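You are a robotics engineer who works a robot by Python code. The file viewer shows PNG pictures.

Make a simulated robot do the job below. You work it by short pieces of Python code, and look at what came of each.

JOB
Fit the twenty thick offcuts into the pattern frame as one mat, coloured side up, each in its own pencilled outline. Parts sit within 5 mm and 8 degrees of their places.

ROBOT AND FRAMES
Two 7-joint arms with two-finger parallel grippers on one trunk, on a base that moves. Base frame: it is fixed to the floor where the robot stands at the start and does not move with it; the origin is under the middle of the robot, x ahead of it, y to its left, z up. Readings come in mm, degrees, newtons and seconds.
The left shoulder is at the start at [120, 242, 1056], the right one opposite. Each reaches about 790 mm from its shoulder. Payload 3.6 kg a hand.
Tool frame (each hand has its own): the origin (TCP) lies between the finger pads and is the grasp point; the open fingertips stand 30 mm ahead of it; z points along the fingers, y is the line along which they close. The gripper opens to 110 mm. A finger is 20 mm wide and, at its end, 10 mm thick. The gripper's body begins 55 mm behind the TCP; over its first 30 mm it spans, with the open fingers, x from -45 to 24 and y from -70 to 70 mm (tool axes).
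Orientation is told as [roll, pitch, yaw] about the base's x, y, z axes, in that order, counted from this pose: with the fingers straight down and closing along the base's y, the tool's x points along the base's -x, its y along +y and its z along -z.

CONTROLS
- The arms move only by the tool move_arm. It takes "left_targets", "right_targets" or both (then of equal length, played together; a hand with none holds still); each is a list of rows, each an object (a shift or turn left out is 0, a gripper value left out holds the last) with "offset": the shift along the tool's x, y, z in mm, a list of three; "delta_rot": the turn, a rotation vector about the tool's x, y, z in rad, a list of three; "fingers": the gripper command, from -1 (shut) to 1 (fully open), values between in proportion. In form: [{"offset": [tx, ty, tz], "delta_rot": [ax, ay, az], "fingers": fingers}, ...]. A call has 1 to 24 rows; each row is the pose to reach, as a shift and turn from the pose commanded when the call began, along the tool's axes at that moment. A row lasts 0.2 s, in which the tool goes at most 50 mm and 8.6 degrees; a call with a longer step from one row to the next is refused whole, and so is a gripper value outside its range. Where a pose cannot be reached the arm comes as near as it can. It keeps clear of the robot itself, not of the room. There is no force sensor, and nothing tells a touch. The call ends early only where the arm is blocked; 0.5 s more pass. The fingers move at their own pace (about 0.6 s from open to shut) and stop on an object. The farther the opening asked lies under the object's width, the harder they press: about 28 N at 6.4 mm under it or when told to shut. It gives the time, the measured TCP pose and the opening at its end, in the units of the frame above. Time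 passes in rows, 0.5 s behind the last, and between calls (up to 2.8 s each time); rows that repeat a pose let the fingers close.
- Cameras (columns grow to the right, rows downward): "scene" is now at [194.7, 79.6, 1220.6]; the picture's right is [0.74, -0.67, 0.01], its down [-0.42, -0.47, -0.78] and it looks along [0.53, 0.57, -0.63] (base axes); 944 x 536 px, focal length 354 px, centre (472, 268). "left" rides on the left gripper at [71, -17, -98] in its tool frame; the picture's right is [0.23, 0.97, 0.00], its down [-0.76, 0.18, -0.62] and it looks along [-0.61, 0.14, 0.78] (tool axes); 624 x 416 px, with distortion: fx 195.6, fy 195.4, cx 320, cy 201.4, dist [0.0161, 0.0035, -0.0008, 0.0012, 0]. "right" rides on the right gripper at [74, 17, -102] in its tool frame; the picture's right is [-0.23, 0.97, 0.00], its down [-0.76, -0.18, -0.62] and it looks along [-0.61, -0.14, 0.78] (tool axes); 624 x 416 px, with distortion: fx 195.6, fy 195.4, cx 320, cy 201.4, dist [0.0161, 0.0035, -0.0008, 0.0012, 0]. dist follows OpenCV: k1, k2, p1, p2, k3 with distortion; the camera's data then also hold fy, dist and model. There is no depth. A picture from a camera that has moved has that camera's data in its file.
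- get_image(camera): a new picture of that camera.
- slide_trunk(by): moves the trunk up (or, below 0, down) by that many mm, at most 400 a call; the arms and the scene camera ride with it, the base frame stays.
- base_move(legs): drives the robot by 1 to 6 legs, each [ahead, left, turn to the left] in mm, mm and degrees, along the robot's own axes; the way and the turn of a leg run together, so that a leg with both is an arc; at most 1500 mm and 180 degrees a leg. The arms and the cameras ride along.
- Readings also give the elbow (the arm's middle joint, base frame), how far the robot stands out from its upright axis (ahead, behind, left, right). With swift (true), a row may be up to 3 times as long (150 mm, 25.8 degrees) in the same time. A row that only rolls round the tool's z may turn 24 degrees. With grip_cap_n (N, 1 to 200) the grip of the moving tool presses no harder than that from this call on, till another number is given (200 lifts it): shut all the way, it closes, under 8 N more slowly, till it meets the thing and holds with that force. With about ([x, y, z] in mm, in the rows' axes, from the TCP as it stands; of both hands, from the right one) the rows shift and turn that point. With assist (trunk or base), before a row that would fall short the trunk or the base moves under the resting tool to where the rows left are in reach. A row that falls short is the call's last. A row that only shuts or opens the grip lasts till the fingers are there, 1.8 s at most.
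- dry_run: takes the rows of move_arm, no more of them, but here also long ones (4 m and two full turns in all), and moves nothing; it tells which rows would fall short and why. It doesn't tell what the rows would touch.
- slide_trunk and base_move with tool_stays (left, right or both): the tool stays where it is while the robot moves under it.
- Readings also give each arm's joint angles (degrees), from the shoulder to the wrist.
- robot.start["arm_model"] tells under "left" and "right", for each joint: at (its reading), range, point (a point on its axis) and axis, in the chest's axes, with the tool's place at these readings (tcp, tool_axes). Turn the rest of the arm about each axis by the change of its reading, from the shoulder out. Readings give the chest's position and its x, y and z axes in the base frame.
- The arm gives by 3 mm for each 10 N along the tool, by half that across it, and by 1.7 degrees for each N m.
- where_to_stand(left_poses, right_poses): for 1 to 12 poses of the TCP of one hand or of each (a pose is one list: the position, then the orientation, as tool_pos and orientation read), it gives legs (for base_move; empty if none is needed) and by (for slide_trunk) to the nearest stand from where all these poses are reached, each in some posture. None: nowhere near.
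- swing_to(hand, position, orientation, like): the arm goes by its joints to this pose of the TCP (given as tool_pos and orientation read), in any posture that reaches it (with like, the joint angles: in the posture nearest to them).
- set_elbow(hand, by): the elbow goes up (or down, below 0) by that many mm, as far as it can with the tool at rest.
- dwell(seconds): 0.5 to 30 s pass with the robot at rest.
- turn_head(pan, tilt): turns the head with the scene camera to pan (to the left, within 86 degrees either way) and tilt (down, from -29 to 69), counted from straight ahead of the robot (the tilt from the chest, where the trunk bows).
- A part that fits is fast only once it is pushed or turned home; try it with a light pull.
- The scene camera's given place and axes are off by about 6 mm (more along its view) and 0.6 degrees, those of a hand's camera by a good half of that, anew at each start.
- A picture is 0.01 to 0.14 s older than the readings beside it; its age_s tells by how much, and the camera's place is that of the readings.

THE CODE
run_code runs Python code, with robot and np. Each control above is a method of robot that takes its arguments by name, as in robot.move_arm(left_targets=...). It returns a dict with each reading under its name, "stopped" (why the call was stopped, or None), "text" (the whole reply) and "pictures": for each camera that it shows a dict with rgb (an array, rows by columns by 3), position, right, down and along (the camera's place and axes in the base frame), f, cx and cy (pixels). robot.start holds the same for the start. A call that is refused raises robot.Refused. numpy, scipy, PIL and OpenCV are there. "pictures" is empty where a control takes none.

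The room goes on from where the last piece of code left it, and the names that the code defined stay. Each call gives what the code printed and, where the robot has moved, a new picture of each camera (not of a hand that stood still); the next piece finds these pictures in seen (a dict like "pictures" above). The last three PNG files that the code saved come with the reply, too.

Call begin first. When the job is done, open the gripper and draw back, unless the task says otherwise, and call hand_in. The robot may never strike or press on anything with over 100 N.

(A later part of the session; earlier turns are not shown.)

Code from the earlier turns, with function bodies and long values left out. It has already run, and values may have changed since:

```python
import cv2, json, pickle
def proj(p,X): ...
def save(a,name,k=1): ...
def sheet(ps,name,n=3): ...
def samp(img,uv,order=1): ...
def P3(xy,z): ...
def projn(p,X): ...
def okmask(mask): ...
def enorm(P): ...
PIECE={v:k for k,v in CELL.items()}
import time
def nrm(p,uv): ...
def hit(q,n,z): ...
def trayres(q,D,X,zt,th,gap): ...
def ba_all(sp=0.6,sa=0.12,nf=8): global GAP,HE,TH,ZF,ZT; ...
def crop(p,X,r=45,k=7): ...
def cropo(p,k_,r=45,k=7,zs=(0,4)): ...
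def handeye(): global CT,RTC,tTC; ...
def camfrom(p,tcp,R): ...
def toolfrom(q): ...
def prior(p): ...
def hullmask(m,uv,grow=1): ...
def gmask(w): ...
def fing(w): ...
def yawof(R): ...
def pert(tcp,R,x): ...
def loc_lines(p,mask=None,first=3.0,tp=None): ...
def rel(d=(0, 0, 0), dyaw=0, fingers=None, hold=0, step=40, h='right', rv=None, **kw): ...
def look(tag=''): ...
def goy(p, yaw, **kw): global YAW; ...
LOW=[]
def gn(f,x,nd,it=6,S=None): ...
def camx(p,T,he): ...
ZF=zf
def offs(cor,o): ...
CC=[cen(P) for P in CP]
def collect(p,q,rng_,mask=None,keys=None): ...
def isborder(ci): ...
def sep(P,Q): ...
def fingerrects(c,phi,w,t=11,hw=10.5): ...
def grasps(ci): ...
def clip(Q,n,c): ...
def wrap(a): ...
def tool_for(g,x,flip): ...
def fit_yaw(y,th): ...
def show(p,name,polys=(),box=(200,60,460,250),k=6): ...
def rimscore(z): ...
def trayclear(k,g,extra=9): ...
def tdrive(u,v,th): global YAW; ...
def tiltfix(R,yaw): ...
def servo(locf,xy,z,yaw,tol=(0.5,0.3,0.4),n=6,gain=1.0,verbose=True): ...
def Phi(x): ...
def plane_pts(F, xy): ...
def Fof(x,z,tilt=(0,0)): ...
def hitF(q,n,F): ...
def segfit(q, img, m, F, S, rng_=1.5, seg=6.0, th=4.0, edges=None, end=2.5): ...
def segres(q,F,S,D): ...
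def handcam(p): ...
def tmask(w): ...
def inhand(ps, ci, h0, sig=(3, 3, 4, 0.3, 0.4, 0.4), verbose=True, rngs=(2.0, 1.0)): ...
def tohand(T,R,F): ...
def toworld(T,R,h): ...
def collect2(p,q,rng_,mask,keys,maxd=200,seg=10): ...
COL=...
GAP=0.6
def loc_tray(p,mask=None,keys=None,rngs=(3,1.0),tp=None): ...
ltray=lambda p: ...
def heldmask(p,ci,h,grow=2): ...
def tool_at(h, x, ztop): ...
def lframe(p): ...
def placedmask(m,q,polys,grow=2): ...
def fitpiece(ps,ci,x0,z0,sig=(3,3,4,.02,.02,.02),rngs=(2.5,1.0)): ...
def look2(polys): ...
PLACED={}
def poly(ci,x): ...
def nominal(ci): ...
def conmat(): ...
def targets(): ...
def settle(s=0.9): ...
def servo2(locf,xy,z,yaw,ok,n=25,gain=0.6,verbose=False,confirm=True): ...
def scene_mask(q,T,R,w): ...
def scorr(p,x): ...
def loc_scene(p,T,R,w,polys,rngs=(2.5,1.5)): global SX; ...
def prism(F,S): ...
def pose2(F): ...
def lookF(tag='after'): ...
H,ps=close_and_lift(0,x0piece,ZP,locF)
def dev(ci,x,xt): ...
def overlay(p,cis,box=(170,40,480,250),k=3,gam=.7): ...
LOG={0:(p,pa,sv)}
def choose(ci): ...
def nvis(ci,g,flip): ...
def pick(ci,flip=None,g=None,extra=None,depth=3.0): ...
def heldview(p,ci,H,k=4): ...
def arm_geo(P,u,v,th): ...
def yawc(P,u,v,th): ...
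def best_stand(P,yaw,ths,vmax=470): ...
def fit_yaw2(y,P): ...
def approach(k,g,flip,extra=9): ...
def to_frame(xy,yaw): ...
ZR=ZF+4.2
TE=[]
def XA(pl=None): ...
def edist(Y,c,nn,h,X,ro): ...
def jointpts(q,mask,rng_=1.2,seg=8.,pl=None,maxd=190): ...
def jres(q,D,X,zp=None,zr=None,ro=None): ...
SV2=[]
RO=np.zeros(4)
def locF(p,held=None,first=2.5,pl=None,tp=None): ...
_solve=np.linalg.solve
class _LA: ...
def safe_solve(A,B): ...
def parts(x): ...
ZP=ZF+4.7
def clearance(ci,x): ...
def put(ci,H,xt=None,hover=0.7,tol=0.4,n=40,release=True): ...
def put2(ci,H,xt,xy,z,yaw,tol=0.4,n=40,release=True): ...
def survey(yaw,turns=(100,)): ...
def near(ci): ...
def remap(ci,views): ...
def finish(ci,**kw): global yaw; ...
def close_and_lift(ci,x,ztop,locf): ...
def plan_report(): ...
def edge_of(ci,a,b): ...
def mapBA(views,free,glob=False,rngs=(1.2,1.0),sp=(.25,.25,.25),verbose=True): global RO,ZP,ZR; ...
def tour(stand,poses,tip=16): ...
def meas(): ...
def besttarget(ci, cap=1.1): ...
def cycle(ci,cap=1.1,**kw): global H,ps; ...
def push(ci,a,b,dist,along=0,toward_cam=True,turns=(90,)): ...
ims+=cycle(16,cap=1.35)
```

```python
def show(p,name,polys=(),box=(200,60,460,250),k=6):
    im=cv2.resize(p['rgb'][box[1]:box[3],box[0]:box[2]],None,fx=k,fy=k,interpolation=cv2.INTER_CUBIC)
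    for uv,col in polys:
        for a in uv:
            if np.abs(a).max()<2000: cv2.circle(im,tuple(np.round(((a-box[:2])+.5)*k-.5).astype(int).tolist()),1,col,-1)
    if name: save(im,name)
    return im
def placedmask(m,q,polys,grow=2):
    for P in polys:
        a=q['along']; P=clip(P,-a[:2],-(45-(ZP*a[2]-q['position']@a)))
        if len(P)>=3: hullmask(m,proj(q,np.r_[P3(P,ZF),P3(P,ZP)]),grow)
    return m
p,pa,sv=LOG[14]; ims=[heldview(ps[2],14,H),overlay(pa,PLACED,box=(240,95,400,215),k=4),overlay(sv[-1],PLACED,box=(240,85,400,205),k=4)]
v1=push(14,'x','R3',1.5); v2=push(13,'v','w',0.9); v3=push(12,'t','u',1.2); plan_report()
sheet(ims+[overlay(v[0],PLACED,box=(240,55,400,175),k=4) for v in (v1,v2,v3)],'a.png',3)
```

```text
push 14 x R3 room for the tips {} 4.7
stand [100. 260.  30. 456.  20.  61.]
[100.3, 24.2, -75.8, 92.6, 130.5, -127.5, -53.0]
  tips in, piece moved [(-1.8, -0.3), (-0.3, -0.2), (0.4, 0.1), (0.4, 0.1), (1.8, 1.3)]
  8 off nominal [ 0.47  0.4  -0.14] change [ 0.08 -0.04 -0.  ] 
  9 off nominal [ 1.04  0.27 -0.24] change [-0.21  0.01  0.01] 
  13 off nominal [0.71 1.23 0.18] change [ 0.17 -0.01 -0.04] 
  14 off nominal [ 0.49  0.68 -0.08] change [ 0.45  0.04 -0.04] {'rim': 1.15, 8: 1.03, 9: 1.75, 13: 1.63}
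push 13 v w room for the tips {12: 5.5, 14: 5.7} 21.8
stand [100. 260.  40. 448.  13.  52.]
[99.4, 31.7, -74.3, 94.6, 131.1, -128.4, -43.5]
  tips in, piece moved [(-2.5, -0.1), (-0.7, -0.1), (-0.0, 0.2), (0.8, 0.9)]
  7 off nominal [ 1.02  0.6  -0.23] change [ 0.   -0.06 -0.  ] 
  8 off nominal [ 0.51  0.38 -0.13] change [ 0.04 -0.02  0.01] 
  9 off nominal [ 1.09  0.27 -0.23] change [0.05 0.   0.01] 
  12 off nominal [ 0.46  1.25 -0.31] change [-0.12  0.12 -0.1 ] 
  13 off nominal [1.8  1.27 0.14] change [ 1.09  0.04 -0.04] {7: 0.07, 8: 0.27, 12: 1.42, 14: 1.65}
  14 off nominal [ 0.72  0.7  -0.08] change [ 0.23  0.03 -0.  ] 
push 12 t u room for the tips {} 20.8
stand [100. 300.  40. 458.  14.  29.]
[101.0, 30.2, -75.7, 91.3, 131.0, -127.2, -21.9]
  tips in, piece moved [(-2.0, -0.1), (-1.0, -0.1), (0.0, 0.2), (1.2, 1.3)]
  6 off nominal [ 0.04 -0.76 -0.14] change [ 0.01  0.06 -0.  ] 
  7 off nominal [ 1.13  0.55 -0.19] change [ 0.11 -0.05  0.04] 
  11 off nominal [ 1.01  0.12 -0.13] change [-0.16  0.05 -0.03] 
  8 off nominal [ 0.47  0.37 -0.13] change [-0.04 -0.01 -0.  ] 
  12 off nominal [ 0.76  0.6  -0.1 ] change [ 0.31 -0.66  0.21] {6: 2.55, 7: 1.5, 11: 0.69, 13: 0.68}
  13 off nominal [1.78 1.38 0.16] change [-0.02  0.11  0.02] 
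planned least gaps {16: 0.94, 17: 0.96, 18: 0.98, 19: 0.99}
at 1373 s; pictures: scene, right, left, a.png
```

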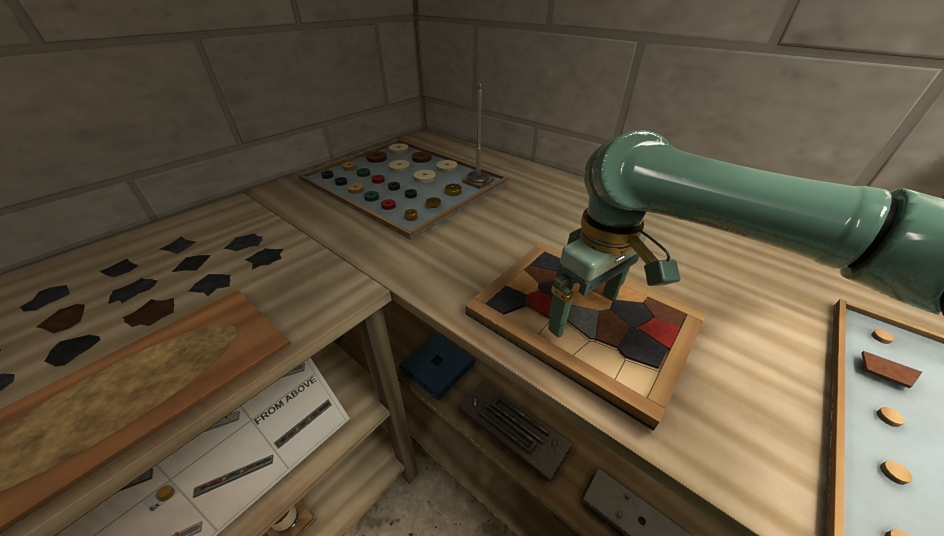

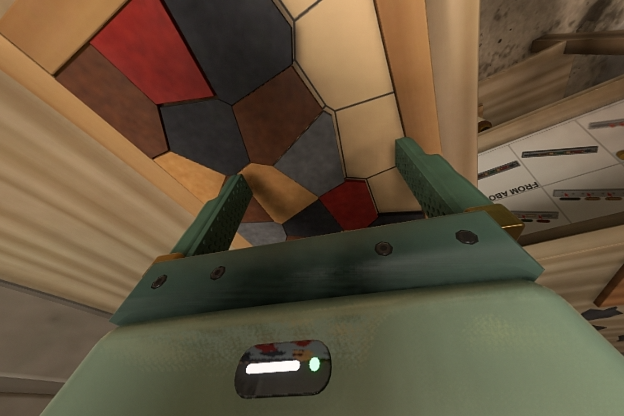

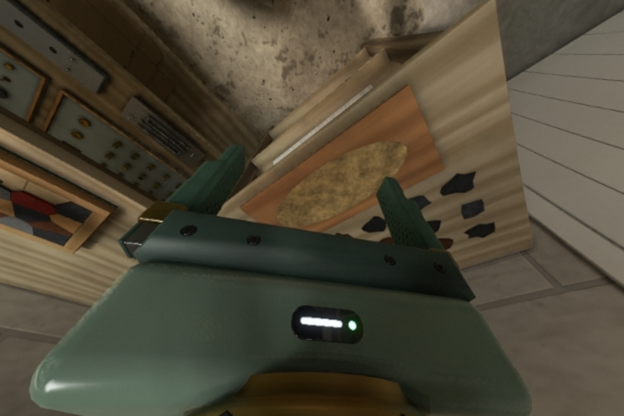

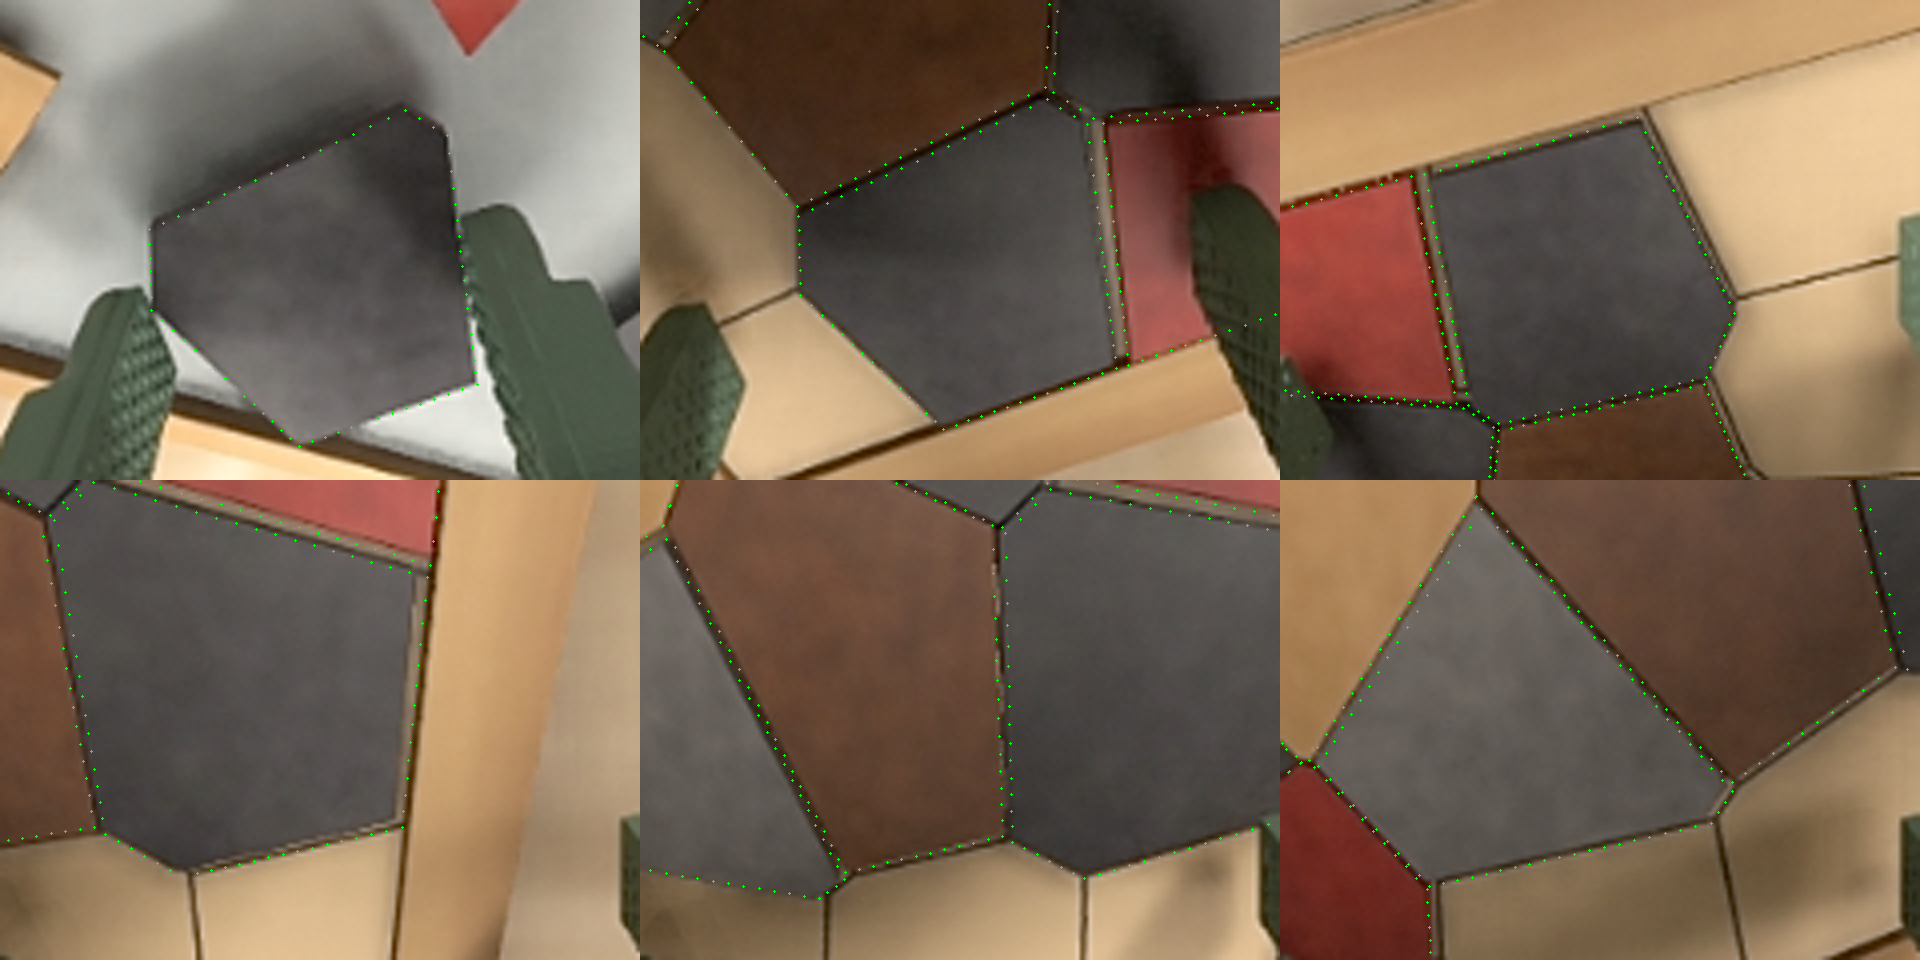

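```python
ALB={c:dict(k=.24,b=.28,r=.3,y=.8,g=.42)[COL[PIECE[c]]] for c in range(20)}; ALB.update({20+i:.8 for i in range(4)})
def jointpts(q,mask,rng_=1.2,seg=9.,pl=None,maxd=170):
    pl=PLACED if pl is None else pl; X=XA(pl); img=q['rgb'].astype(np.float32); m=okmask(mask); out=[]; cp=q['position']; Hh=cp[2]-ZP
    gr=np.linspace(-rng_,rng_,2*int(min(rng_/0.1,15))+1)
    for A,e,L,nn,c1,c2 in TE:
        up=lambda c:c>=20 or c in pl
        if L<11 or not(up(c1) or up(c2)): continue
        if (cp[:2]-A)@nn>0: c1,c2,nn=c2,c1,-nn
        t=(A-cp[:2])@nn/Hh; u1,u2=up(c1),up(c2)
        def desc(c,n_): return (n_,n_@A) if c>=20 else (n_,n_@(A-CC[c])-GAP)
        (n1,h1),(n2,h2)=desc(c1,nn),desc(c2,-nn); z1,z2=[ZR if c>=20 else ZP for c in (c1,c2)]
        tb=np.linspace(4,L-4,max(1,int(round((L-8)/seg)))+1); fl=(ZP-ZF)*t; fs=(z2-ZF)*t
        for t0,t1 in zip(tb[:-1],tb[1:]):
            M_=A+(t0+t1)/2*e
            if np.linalg.norm(M_-cp[:2])>maxd or (np.r_[M_,ZP]-cp)@q['along']<40: continue
            a3=proj(q,P3(np.array([M_,M_+e,M_+nn]),ZP))
            if not(0<a3[0,0]<m.shape[1]-1 and 0<a3[0,1]<m.shape[0]-1) or not m[int(a3[0,1]),int(a3[0,0])]: continue
            tg=a3[1]-a3[0]; dn=a3[2]-a3[0]; sc_=abs(tg[0]*dn[1]-tg[1]*dn[0])/np.linalg.norm(tg)
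            if sc_<0.7: continue
            a=-edist(M_[None],np.array([c1]),n1[None],h1,X,RO)[0]+(z1-ZP)*t; b=edist(M_[None],np.array([c2]),n2[None],h2,X,RO)[0]+(z2-ZP)*t; pad=1.6/sc_
            lo=a-rng_-pad if u1 else min(-.5-fl,b-fs-rng_)-pad; hi=b+rng_+pad if u2 else max(a+rng_,.5-fl)+pad
            ss=np.arange(lo,hi,.2); ts=np.linspace(t0,t1,7)
            uv=projn(q,P3(A+ts[:,None,None]*e+ss[None,:,None]*nn,ZP))
            if not (samp(m,uv,0)>0).all(): continue
            I=samp(img,uv).mean(0); ph=lambda x:Phi((ss[None]-x[:,None])*sc_)
            Aa,Bb=[g.ravel() for g in np.meshgrid(a+gr if u1 else [-50.],b+gr if u2 else [50.])]; ok=Bb>=Aa-1e-6; Aa,Bb=Aa[ok],Bb[ok]
            if len(Aa)<5: continue
            S=np.clip(Bb-fs,Aa,Bb); L0=np.clip(-.5-fl,Aa,S); L1=np.clip(.5-fl,Aa,S); pA,pS,pB=ph(Aa),ph(S),ph(Bb)
            G=np.stack([1-pA,pA-pS-.62*(ph(L0)-ph(L1)),pS-pB,pB],-1)
            both=u1 and u2
            lam=np.array([[0,0,-1,.3 if both else .45],[0,.7 if both else 1e-3,0,0],[1e-3,0,0,0],[0,0,0,1e-3]])*np.array([[1. if both else .6],[1],[1],[1]]); y=np.zeros((4,3))
            if both: y[1]=.7*.6*np.array([1.2,1,.76])*np.sqrt(I[:3].mean()/ALB[c1]*I[-3:].mean()/ALB[c2])
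            Gt=G.transpose(0,2,1); c=_solve(Gt@G+lam.T@lam,Gt@I+lam.T@y)
            cost=((G@c-I)**2).sum((1,2))+((lam@c-y)**2).sum((1,2)); j=cost.argmin()
            w=np.exp(-(cost-cost[j])/(2*3*(cost[j]/len(ss)+3*1.5**2))); w/=w.sum(); Z=np.c_[Aa,Bb]; mu=w@Z; C=(Z-mu).T@((Z-mu)*w[:,None])
            if (u1 and abs(mu[0]-a)>rng_-.12) or (u2 and abs(mu[1]-b)>rng_-.12): continue
            r2=nrm(q,proj(q,P3(np.array([M_+(mu[0] if u1 else 0)*nn,M_+(mu[1] if u2 else 0)*nn]),ZP)))
            if both:
                ev,E_=np.linalg.eigh(C+.09**2*np.eye(2)+.12**2*np.array([[1,-1],[-1,1]])); rows=[(E_[0,i],E_[1,i],np.sqrt(ev[i])) for i in (0,1)]; kind=0
            elif u1: rows=[(1,0,np.sqrt(C[0,0]+.1**2))]; kind=1
            else: rows=[(0,1,np.sqrt(C[1,1]+.14**2))]; kind=2
            for wa,wb,sg in rows:
                if sg<0.45*min(rng_,1.2): out.append((c1,*n1,h1,*r2[0],c2,*n2,h2,*r2[1],wa,sg,kind,t,wb))
    return np.array(out).reshape(-1,19)
def jres(q,D,X,zp=None,zr=None,ro=None):
    zp=ZP if zp is None else zp; zr=ZR if zr is None else zr; ro=RO if ro is None else ro; r=[]
    for o in (0,7):
        c=D[:,o].astype(int); r.append(edist(hit(q,D[:,o+4:o+7],np.where(c>=20,zr,zp)),c,D[:,o+1:o+3],D[:,o+3],X,ro))
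    return D[:,14]*r[0]-D[:,18]*r[1]
# check on the old views of the first five pieces and the empty frame
keep={c:x.copy() for c,x in PLACED.items()}; keepg=(ZP,ZR,RO.copy())
PLACED={c:nominal(c)+o for c,o in {0:[-.7,-.4,.3],1:[0,0,0],5:[-.5,-.7,0],2:[-.5,.4,0],6:[0,-.4,0]}.items()}; PRED={c:x.copy() for c,x in PLACED.items()}
t0=time.time(); mapBA(LOW+SV2,list(PLACED),glob=True,rngs=(1.4,1.0),sp=(1,1,1)); print(time.time()-t0)
newg=(ZP,ZR,RO.copy()); PLACED=keep; PRED={c:x.copy() for c,x in PLACED.items()}
```

```text
0 off nominal [-0.87 -0.52  0.28] change [-0.17 -0.12 -0.02] {'rim': 1.03, 1: 0.67, 5: 1.32}
1 off nominal [-0.05  0.15  0.07] change [-0.05  0.15  0.07] {'rim': 0.78, 0: 0.67, 5: 0.88, 2: 1.3, 6: 0.94}
5 off nominal [-0.87 -1.11  0.39] change [-0.37 -0.41  0.39] {'rim': 1.7, 0: 1.32, 1: 0.88, 6: 0.43}
2 off nominal [-0.71  0.28 -0.05] change [-0.21 -0.12 -0.05] {'rim': 1.47, 1: 1.3}
6 off nominal [-0.09 -0.83  0.01] change [-0.09 -0.43  0.01] {1: 0.94, 5: 0.43}
ZP,ZR 4.52 3.59 [0.34 0.25 0.18 0.03] [(0, 487, 0.06, 0.28), (1, 115, 0.0, 0.13), (2, 396, 0.01, 0.17)]
10.091082096099854
at 1373 s; pictures: none, as the robot has not moved
```

```python
PLACED[14]=PLACED[14]+[.7,.3,0]; PLACED[12]=PLACED[12]+[.7,0,0]
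TA=tour((160,380,40),[((690,630),20),((760,620),20),((700,650),95),((640,640),100),((620,610),170),((690,610),190),((650,600),20)])
TB_=tour((140,240,40),[((660,520),20),((750,500),20),((700,530),90),((630,530),100),((610,500),170),((690,490),185),((650,470),230),((630,550),220)])
for c in PLACED: PRED[c]=PLACED[c].copy()
t0=time.time(); mapBA(TA+TB_,list(PLACED),sp=(1,1,.7),rngs=(1.5,1.2,1.0)); plan_report(); print(time.time()-t0)
sheet([overlay(p,PLACED,box=(170,0,490,200),k=3) for p in (TA[4],TA[6],TB_[0],TB_[4])],'a.png',2)
```

```text
0 off nominal [-0.75 -1.06  0.2 ] change [-0.01 -0.67 -0.16] {'rim': 1.45, 1: 0.4, 5: 1.32}
1 off nominal [ 0.01 -0.12 -0.11] change [ 0.01 -0.25 -0.12] {'rim': 0.7, 0: 0.4, 5: 0.9, 2: 1.01, 6: 0.94, 7: 0.02}
5 off nominal [-0.82 -1.37  0.25] change [-0.13 -0.06 -0.02] {'rim': 1.98, 0: 1.32, 1: 0.9, 6: -0.01, 10: 0.4}
2 off nominal [-0.04 -0.02 -0.29] change [-0.1  -0.24  0.1 ] {'rim': 0.75, 1: 1.01, 3: 0.73, 7: 0.12, 8: 0.67}
6 off nominal [ 0.04 -0.71 -0.28] change [-0.    0.05 -0.14] {1: 0.94, 5: -0.01, 10: 1.44, 7: 0.27, 11: 0.19, 12: 1.9}
10 off nominal [ 0.2  -0.33 -0.14] change [ 0.03 -0.07  0.07] {'rim': 0.91, 5: 0.4, 6: 1.44, 11: 0.49, 15: 1.44}
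3 off nominal [-0.24  0.44 -0.35] change [-0.03 -0.49 -0.06] {'rim': 0.82, 2: 0.73, 4: 1.09, 8: 0.53}
7 off nominal [ 1.01  0.46 -0.16] change [-0.13 -0.1   0.03] {1: 0.02, 2: 0.12, 6: 0.27, 11: 0.94, 8: 1.1, 12: 0.26, 13: 0.26}
11 off nominal [ 0.98  0.03 -0.26] change [-0.03 -0.1  -0.13] {6: 0.19, 10: 0.49, 7: 0.94, 15: 1.04, 12: 0.51}
15 off nominal [-0.01 -0.76 -0.08] change [-0.82 -0.14 -0.29] {'rim': 0.57, 10: 1.44, 11: 1.04}
4 off nominal [ 0.44  0.42 -0.07] change [-0.27 -0.99 -0.09] {'rim': 0.29, 3: 1.09, 8: 1.18, 9: 0.23}
8 off nominal [0.4  0.39 0.07] change [-0.07  0.02  0.2 ] {2: 0.67, 3: 0.53, 7: 1.1, 4: 1.18, 9: 1.13, 13: 0.18, 14: -0.12}
9 off nominal [ 1.4  -0.04 -0.3 ] change [ 0.31 -0.31 -0.08] {'rim': 0.32, 4: 0.23, 8: 1.13, 14: 1.44}
12 off nominal [1.79 0.74 0.16] change [0.32 0.14 0.26] {6: 1.9, 7: 0.26, 11: 0.51, 13: 0.96}
13 off nominal [1.72 0.95 0.17] change [-0.06 -0.42  0.01] {7: 0.26, 8: 0.18, 12: 0.96, 14: 0.46}
14 off nominal [1.16 1.55 0.41] change [-0.25  0.55  0.5 ] {'rim': 1.91, 8: -0.12, 9: 1.44, 13: 0.46}
ZP,ZR 4.52 3.59 [0.34 0.25 0.18 0.03] [(0, 1937, 0.06, 0.19), (1, 137, -0.08, 0.29), (2, 211, 0.04, 0.16)]
planned least gaps {16: 0.85, 17: 0.88, 18: 0.88, 19: 0.92}
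32.23560571670532
at 1418 s; pictures: scene, right, left, a.png
```

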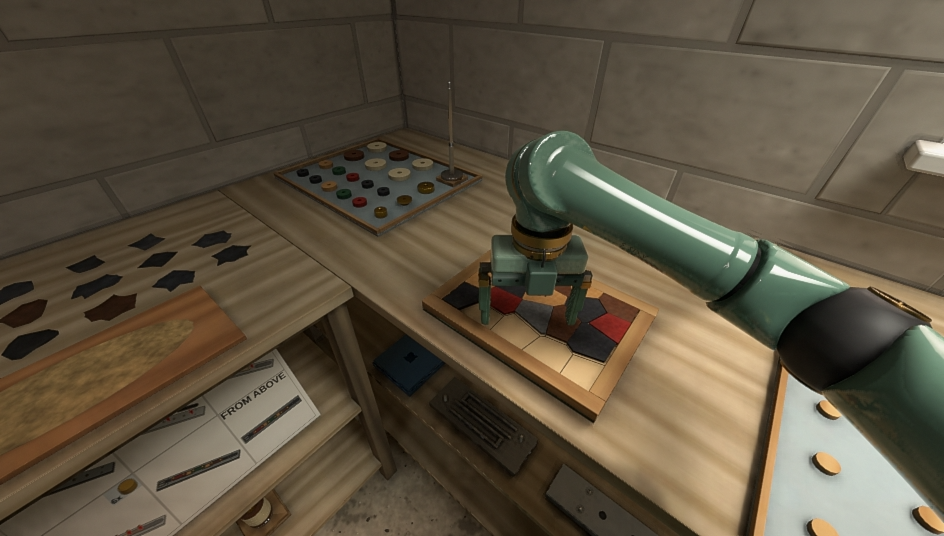

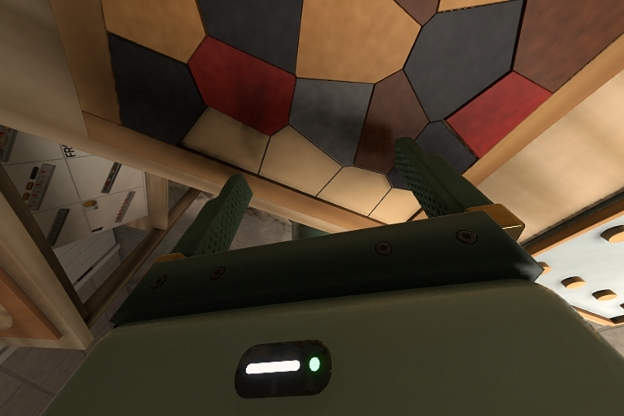

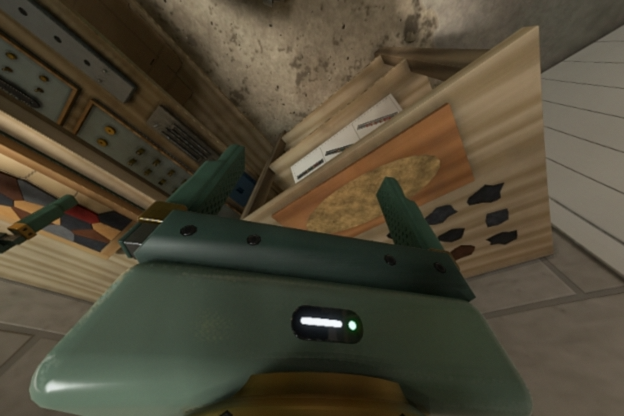

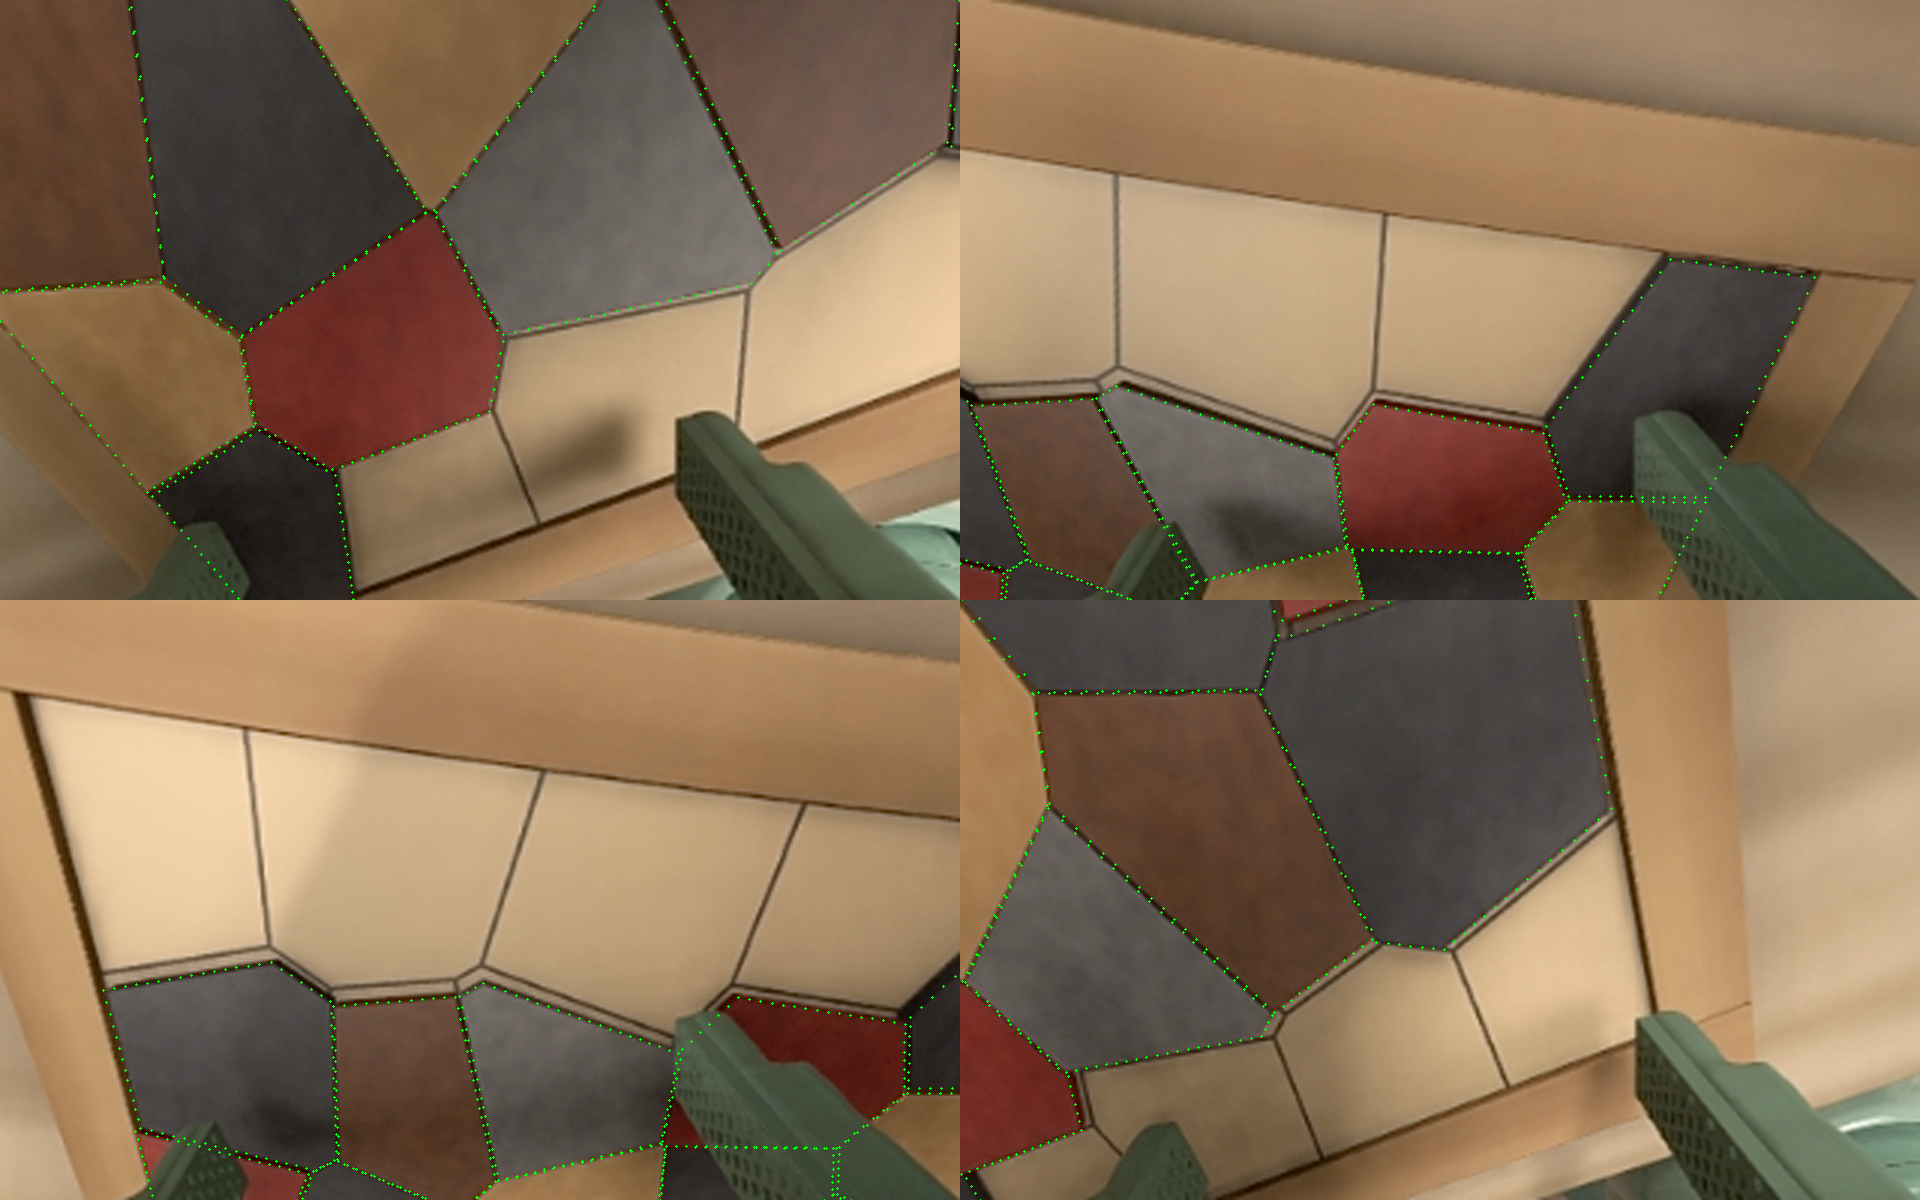

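```python
def cycle(ci,cap=1.1,**kw):
    global H,ps
    H,ps=pick(ci,**kw); return finish(ci,xt=besttarget(ci,cap),hover=0.8)
ims=cycle(16,cap=1.35); sheet(ims,'a.png',3); plan_report()
```

```text
pick 16 B0 edge3 w 38.0 t -10 extra 9.0 clear [99.  33.8] vis [11.  0.] place yaw 90
stand [160. 460.  10. 524. -14. 150.]
[119.0, 45.1, -115.0, 67.9, 133.0, -94.6, 142.5]
ready True 5 [  0.11   1.28 -90.48 -27.12   0.21  -0.  ] 21
width 38.0 38.0 closed [  0.11   1.28 -90.48 -27.12   0.21  -0.  ]
inhand [  0.63   1.66 -89.84 -27.19   0.25   0.14] n 30 [(0, 4, 0.01, 0.09), (1, 10, -0.04, 0.09), (2, 4, 0.08, 0.09), (3, 12, -0.05, 0.09)]
stand [100. 420.  30. 448.  22.  47.]
[110.3, 25.5, -88.0, 95.5, 131.7, -114.0, 47.5]
loc (array([ 0.49,  0.3 ,  0.5 , -0.05, -0.05, -0.2 ]), 16, 110, 0.32, 0.29)
inhand [  0.61   1.53 -89.85 -27.19   0.25   0.14] n 15 [(0, 2, -0.1, 0.34), (1, 5, -0.04, 0.11), (2, 2, 0.06, 0.41), (3, 6, -0.01, 0.23)]
target [ 0.75 -1.31 -0.08] {'rim': 1.3, 11: 1.31, 15: 1.4}
lined up True 2 err [-0.2   0.12 -0.1 ] z -0.31 {'rim': 1.06, 11: 1.55, 15: 1.32} (array([ 1.2 ,  0.27,  0.76, -0.03, -0.05, -0.17]), 16, 103, 0.31, 0.33)
hand moved [0.49 0.33 0.19]
  6 off nominal [ 0.03 -0.75 -0.25] change [-0.01 -0.04  0.02] 
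  10 off nominal [ 0.33 -0.38 -0.13] change [ 0.14 -0.05  0.01] 
  11 off nominal [ 1.06 -0.01 -0.24] change [ 0.08 -0.03  0.01] 
  15 off nominal [ 0.07 -0.76 -0.09] change [ 0.08 -0.   -0.01] 
  12 off nominal [1.84 0.75 0.13] change [ 0.06  0.01 -0.03] 
  16 off nominal [ 1.13 -1.3   0.21] change [ 0.59 -0.12  0.38] {'rim': 1.6, 11: 0.89, 15: 1.22}
  fit of the new piece per view [(31, 0.31), (25, 0.19), (31, 0.33)]
landing error in hand axes [-0.12 -0.59  0.38] hand moved [ 0.3  -0.67]
planned least gaps {17: 0.73, 18: 0.73, 19: 0.77}
at 1473 s; pictures: scene, right, left, a.png
```

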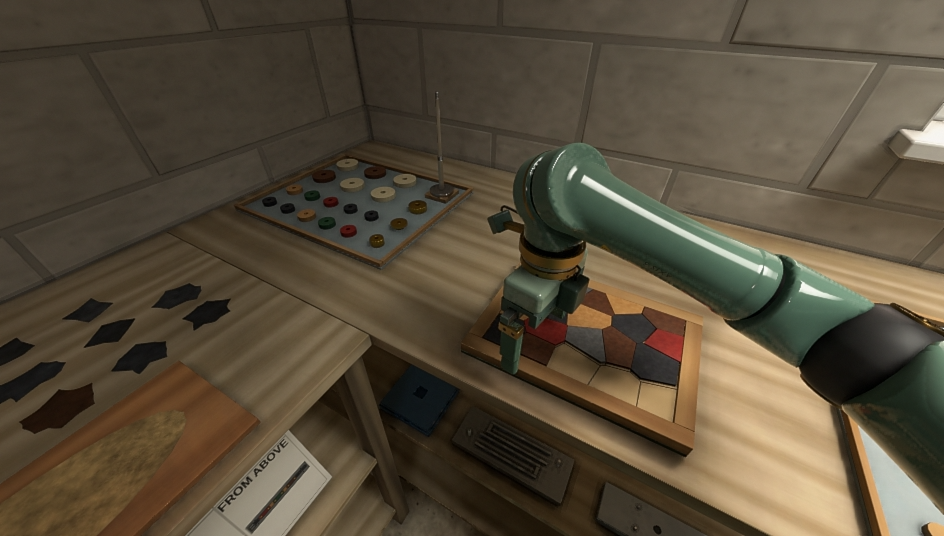

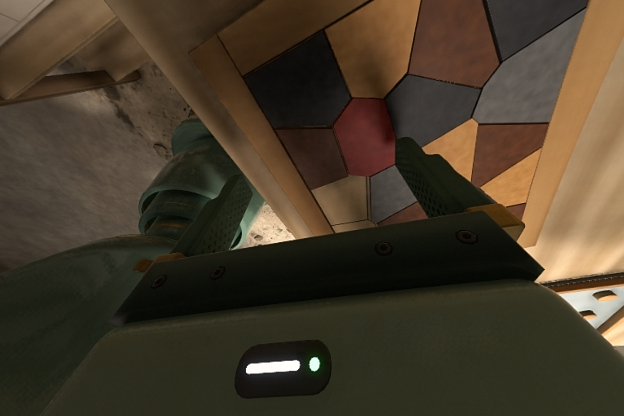

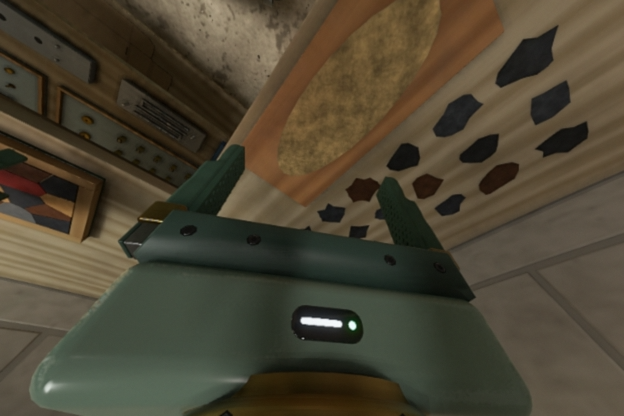

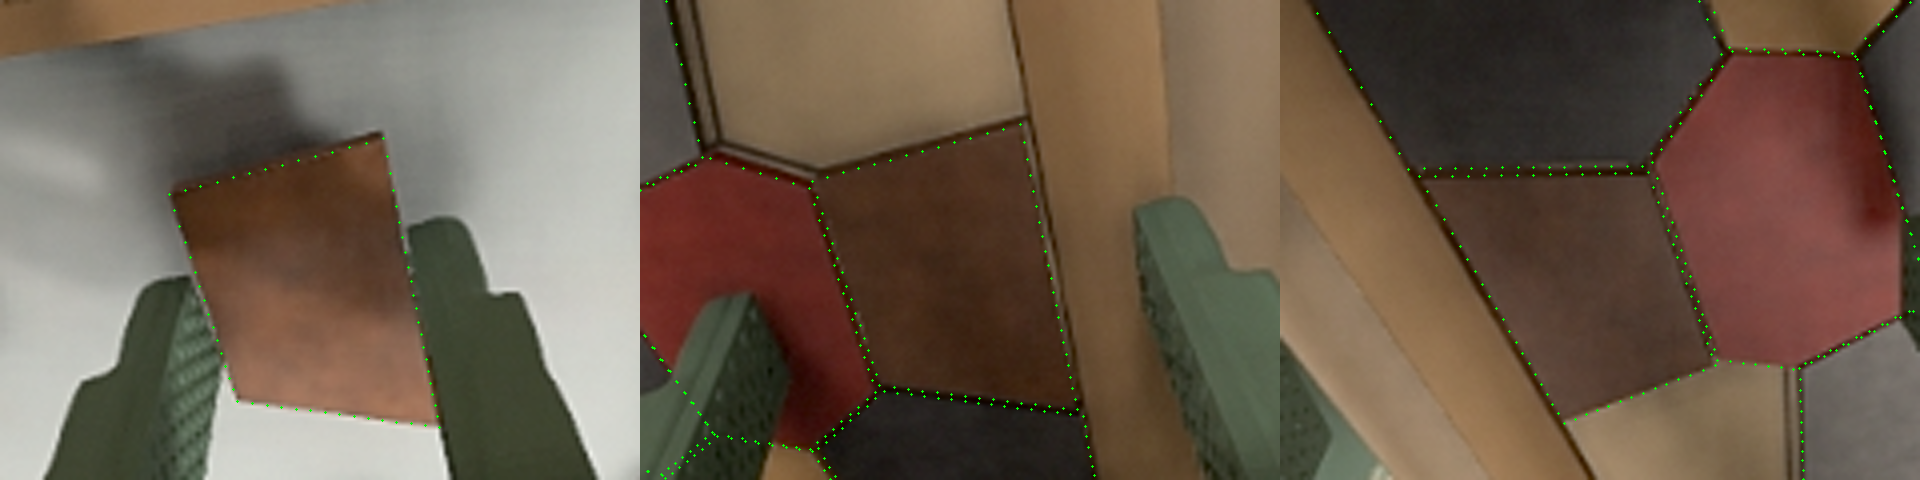

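```python
v1=push(16,'s','B2',2.1); plan_report()
ims=cycle(17,cap=1.4); sheet([overlay(v,PLACED,box=(240,55,400,175),k=4) for v in v1]+[np.zeros_like(ims[0])]+ims,'a.png',3); plan_report()
```

```text
push 16 s B2 room for the tips {} 8.8
stand [100. 300.  40. 465.  17. 133.]
[94.7, 25.3, -66.1, 90.3, 132.4, -139.4, -116.6]
  tips in, piece moved [(-1.6, -0.0), (0.0, 0.1), (0.5, 0.4), (1.6, 1.3), (1.9, 1.6)]
  6 off nominal [ 0.03 -1.   -0.25] change [ 0.   -0.25  0.01] 
  10 off nominal [ 0.27 -0.41 -0.14] change [-0.07 -0.03 -0.01] 
  11 off nominal [ 1.03  0.11 -0.24] change [-0.03  0.12  0.  ] 
  15 off nominal [ 0.24 -0.48 -0.09] change [0.16 0.27 0.01] 
  12 off nominal [1.84 0.76 0.13] change [-0.01  0.    0.  ] 
  16 off nominal [0.81 0.6  0.2 ] change [-0.32  1.91 -0.  ] {'rim': 1.3, 11: 1.26, 15: -0.1}
planned least gaps {17: 1.07, 18: 1.07, 19: 1.12}
pick 17 B3 vert w 60.2 t 8 extra 7.0 clear [68.7  1.7] vis [10.  6.] place yaw 170
stand [220. 100.  10. 471.   0. 111.]
[120.8, 41.7, -113.7, 87.7, 128.7, -91.4, 100.8]
ready True 1 [   3.76    0.43 -169.91  -27.14   -0.24    0.13] 22
width 59.9 59.9 closed [   3.76    0.43 -169.91  -27.14   -0.24    0.13]
inhand [   4.18    0.39 -170.15  -27.21   -0.25    0.21] n 38 [(0, 16, -0.01, 0.08), (2, 16, -0.03, 0.1), (3, 2, 0.02, 0.1), (4, 4, -0.02, 0.08)]
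stand [100. 300.  40. 457.  15.  32.]
[106.7, 29.8, -83.1, 91.6, 131.5, -119.6, -26.9]
loc (array([ 0.6 , -0.04,  0.26,  0.03, -0.08, -0.11]), 17, 144, 0.36, 0.22)
inhand [   4.16    0.49 -170.3   -27.19   -0.25    0.19] n 20 [(0, 8, 0.04, 0.1), (2, 8, 0.06, 0.1), (3, 1, -0.02, 0.23), (4, 3, 0.26, 0.21)]
target [ 0.89 -0.13 -0.04] {'rim': 1.47, 11: 1.45, 12: 1.86, 16: 1.86}
lined up True 2 err [-0.14 -0.05 -0.04] z 0.23 {'rim': 1.31, 11: 1.57, 12: 1.96, 16: 1.9} (array([ 0.25, -0.33, -0.27, -0.03, -0.06, -0.22]), 16, 137, 0.46, 0.23)
hand moved [-0.18  0.16 -0.12]
  11 off nominal [ 1.05  0.1  -0.25] change [ 0.02 -0.01 -0.01] 
  12 off nominal [2.   0.63 0.14] change [ 0.16 -0.13  0.01] 
  13 off nominal [1.91 0.84 0.17] change [ 0.19 -0.11 -0.  ] 
  16 off nominal [0.77 0.63 0.21] change [-0.04  0.03  0.01] 
  17 off nominal [ 1.14 -0.59  0.11] change [ 0.39 -0.4   0.19] {'rim': 1.68, 11: 1.68, 12: 1.76, 16: 2.41}
  fit of the new piece per view [(31, 0.26), (28, 0.13), (30, 0.2)]
landing error in hand axes [-0.46  0.33  0.19] hand moved [ 0.12 -0.05]
planned least gaps {18: 0.82, 19: 0.84}
at 1550 s; pictures: scene, right, left, a.png
```

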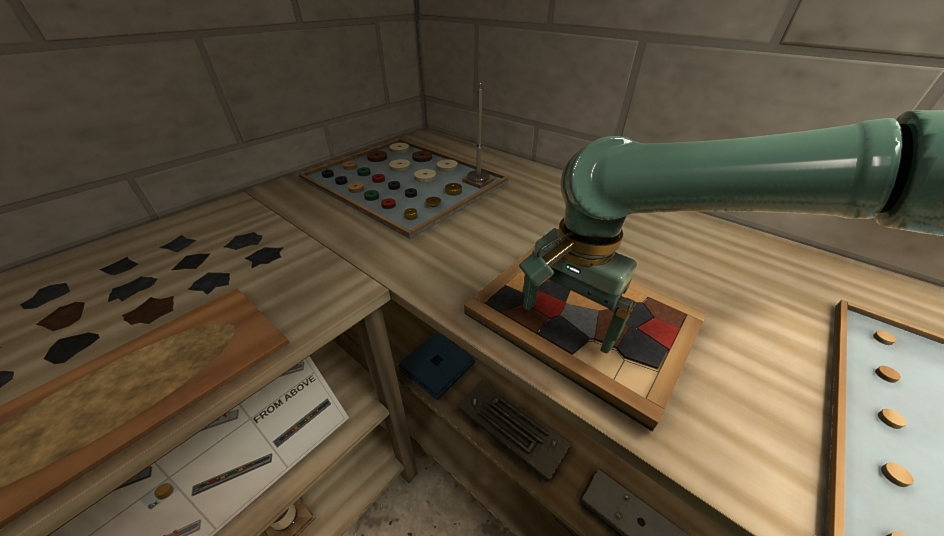

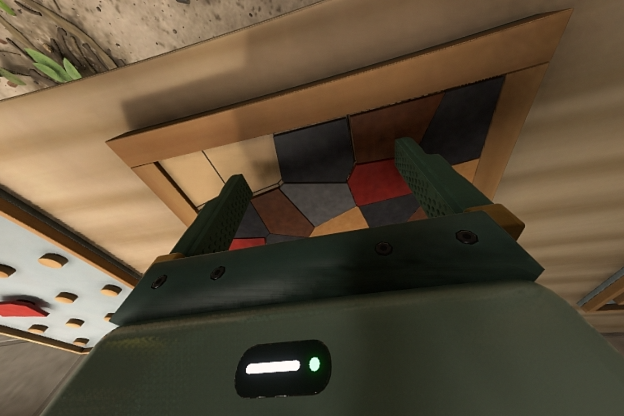

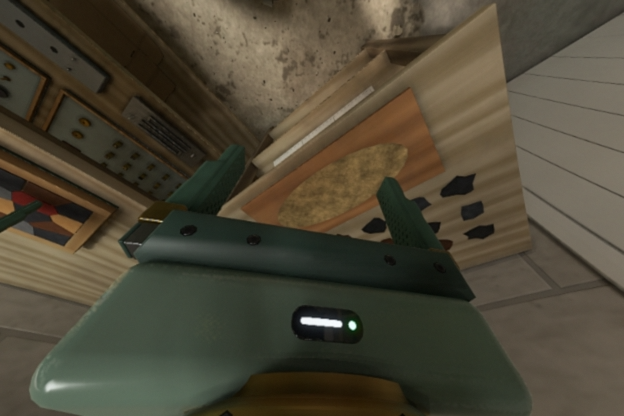

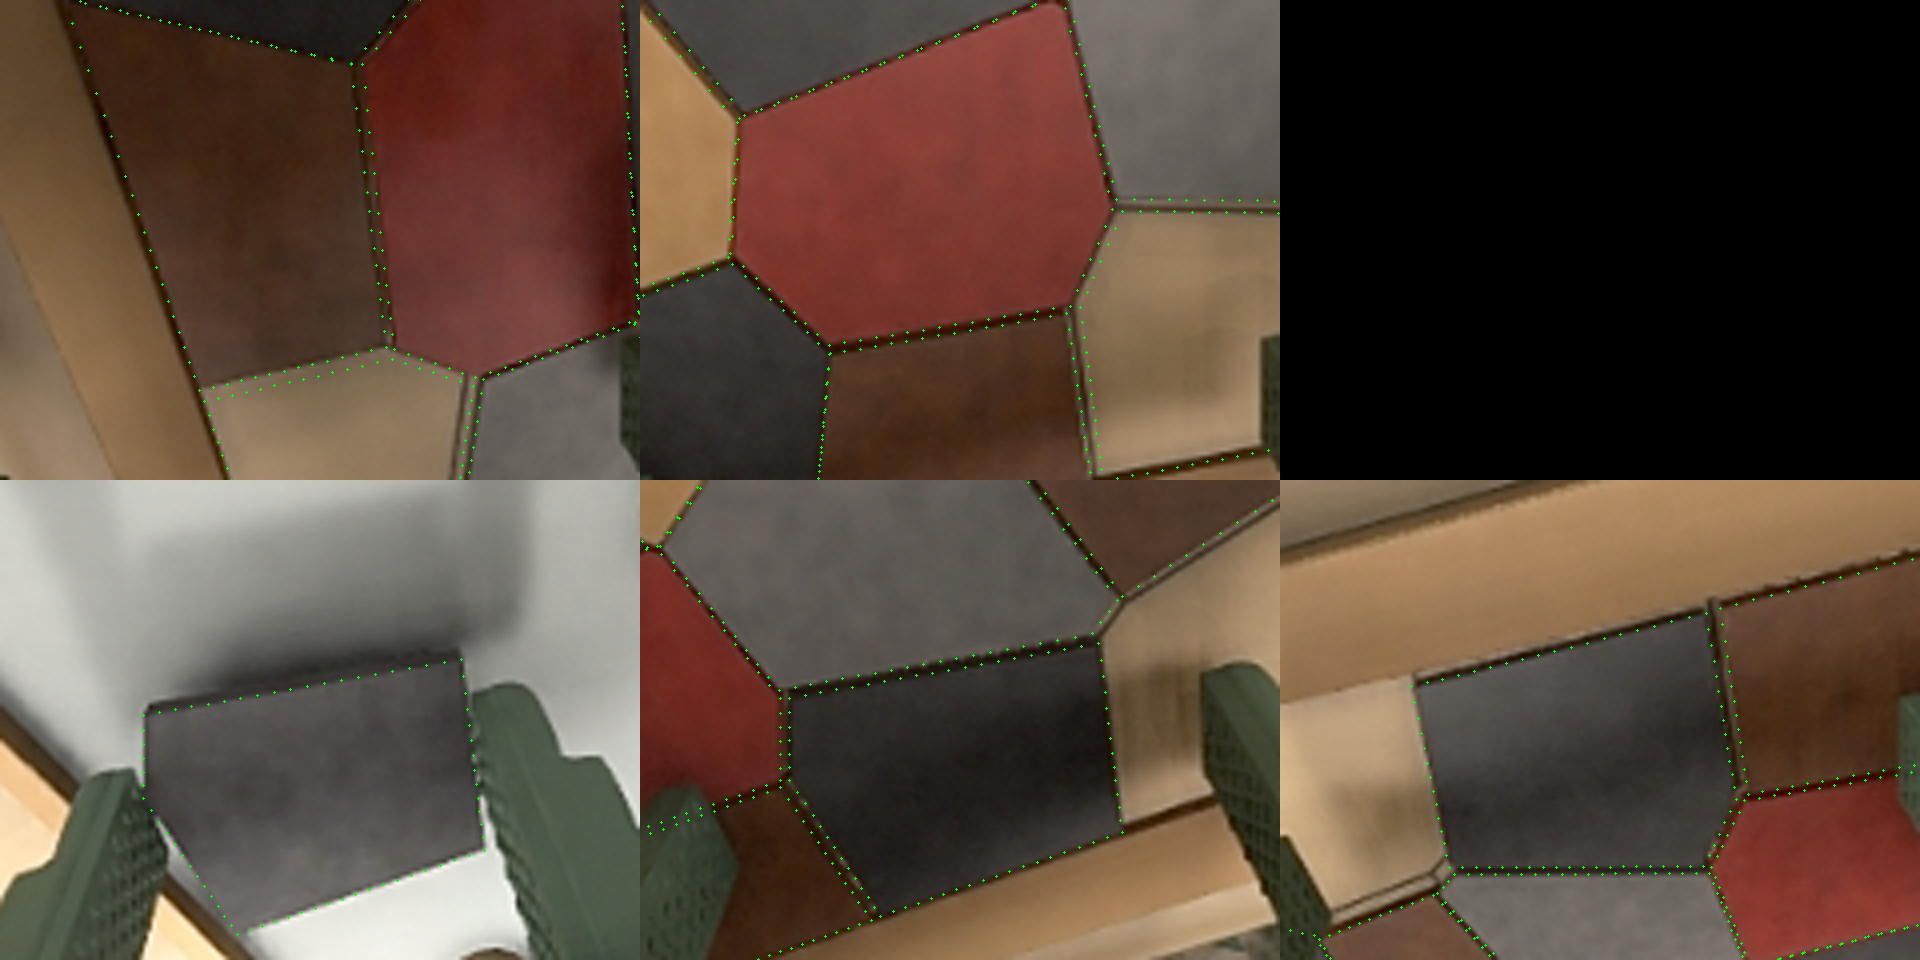

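```python
v1=push(17,'u','B3',1.8); plan_report()
ims=cycle(18,cap=1.4); sheet(ims,'a.png',3); plan_report()
```

```text
push 17 u B3 room for the tips {} 5.8
stand [100. 260.  40. 449.  16. 119.]
[94.8, 27.6, -66.2, 94.2, 134.4, -139.7, -103.2]
  tips in, piece moved [(-1.7, 0.3), (0.1, 0.7), (-0.3, 0.6), (1.6, 1.7)]
  11 off nominal [ 0.98  0.15 -0.24] change [-0.07  0.05  0.01] 
  12 off nominal [1.82 0.61 0.13] change [-0.17 -0.02 -0.01] 
  13 off nominal [1.85 0.8  0.1 ] change [-0.06 -0.05 -0.06] 
  16 off nominal [0.8  0.64 0.21] change [ 0.02  0.   -0.01] 
  17 off nominal [1.21 1.28 0.2 ] change [0.07 1.87 0.09] {'rim': 1.73, 11: 0.03, 12: 1.91, 16: 0.58}
planned least gaps {18: 1.28, 19: 1.37}
pick 18 C2 vert w 47.8 t 12 extra 9.0 clear [ 74.9 111.3] vis [1. 0.] place yaw 90
stand [220. 100.  10. 422.  14. 134.]
[86.0, 32.6, -64.2, 103.2, 128.4, -137.5, -122.2]
ready True 3 [  7.89   2.17 -90.48 -26.74  -0.05   0.  ] 19
width 47.2 47.2 closed [  7.89   2.17 -90.48 -26.74  -0.05   0.  ]
inhand [  8.77   2.42 -91.27 -26.77  -0.04   0.06] n 29 [(1, 11, -0.04, 0.13), (2, 2, 0.03, 0.13), (3, 4, -0.01, 0.09), (5, 12, 0.01, 0.11)]
stand [100. 220.  40. 467.  16.  46.]
[121.8, 26.1, -104.9, 88.3, 134.7, -99.6, 38.9]
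loc (array([ 0.6 , -0.  , -0.57,  0.03,  0.  , -0.14]), 16, 84, 0.82, 0.3)
inhand [  8.75   2.26 -91.25 -26.77  -0.04   0.05] n 15 [(1, 6, 0.0, 0.09), (2, 1, 0.09, 0.14), (3, 2, -0.14, 0.18), (5, 6, 0.09, 0.18)]
target [0.74 1.16 0.05] {'rim': 1.32, 12: 1.81, 13: 2.21, 14: 1.3, 17: 1.36}
lined up True 4 err [-0.26 -0.07  0.14] z 0.21 {'rim': 0.98, 12: 2.08, 13: 2.47, 14: 1.5, 17: 1.54} (array([ 0.17,  0.17, -1.1 ,  0.07, -0.03, -0.06]), 0, 85, 0.75, 0)
hand moved [-0.15  0.06 -0.74]
  12 off nominal [1.92 0.79 0.11] change [ 0.1   0.18 -0.02] 
  13 off nominal [1.76 0.85 0.09] change [-0.09  0.06 -0.01] 
  14 off nominal [1.14 1.67 0.38] change [-0.02  0.12 -0.03] 
  17 off nominal [1.17 1.27 0.19] change [-0.05 -0.01 -0.01] 
  18 off nominal [0.62 0.75 0.08] change [ 0.14 -0.34 -0.11] {'rim': 1.18, 12: 2.33, 13: 2.34, 14: 1.13, 17: 1.79}
  fit of the new piece per view [(27, 0.14), (30, 0.07), (30, 0.16)]
landing error in hand axes [-0.35 -0.14 -0.11] hand moved [-0.05  0.17]
planned least gaps {19: 1.22}
at 1635 s; pictures: scene, right, left, a.png
```

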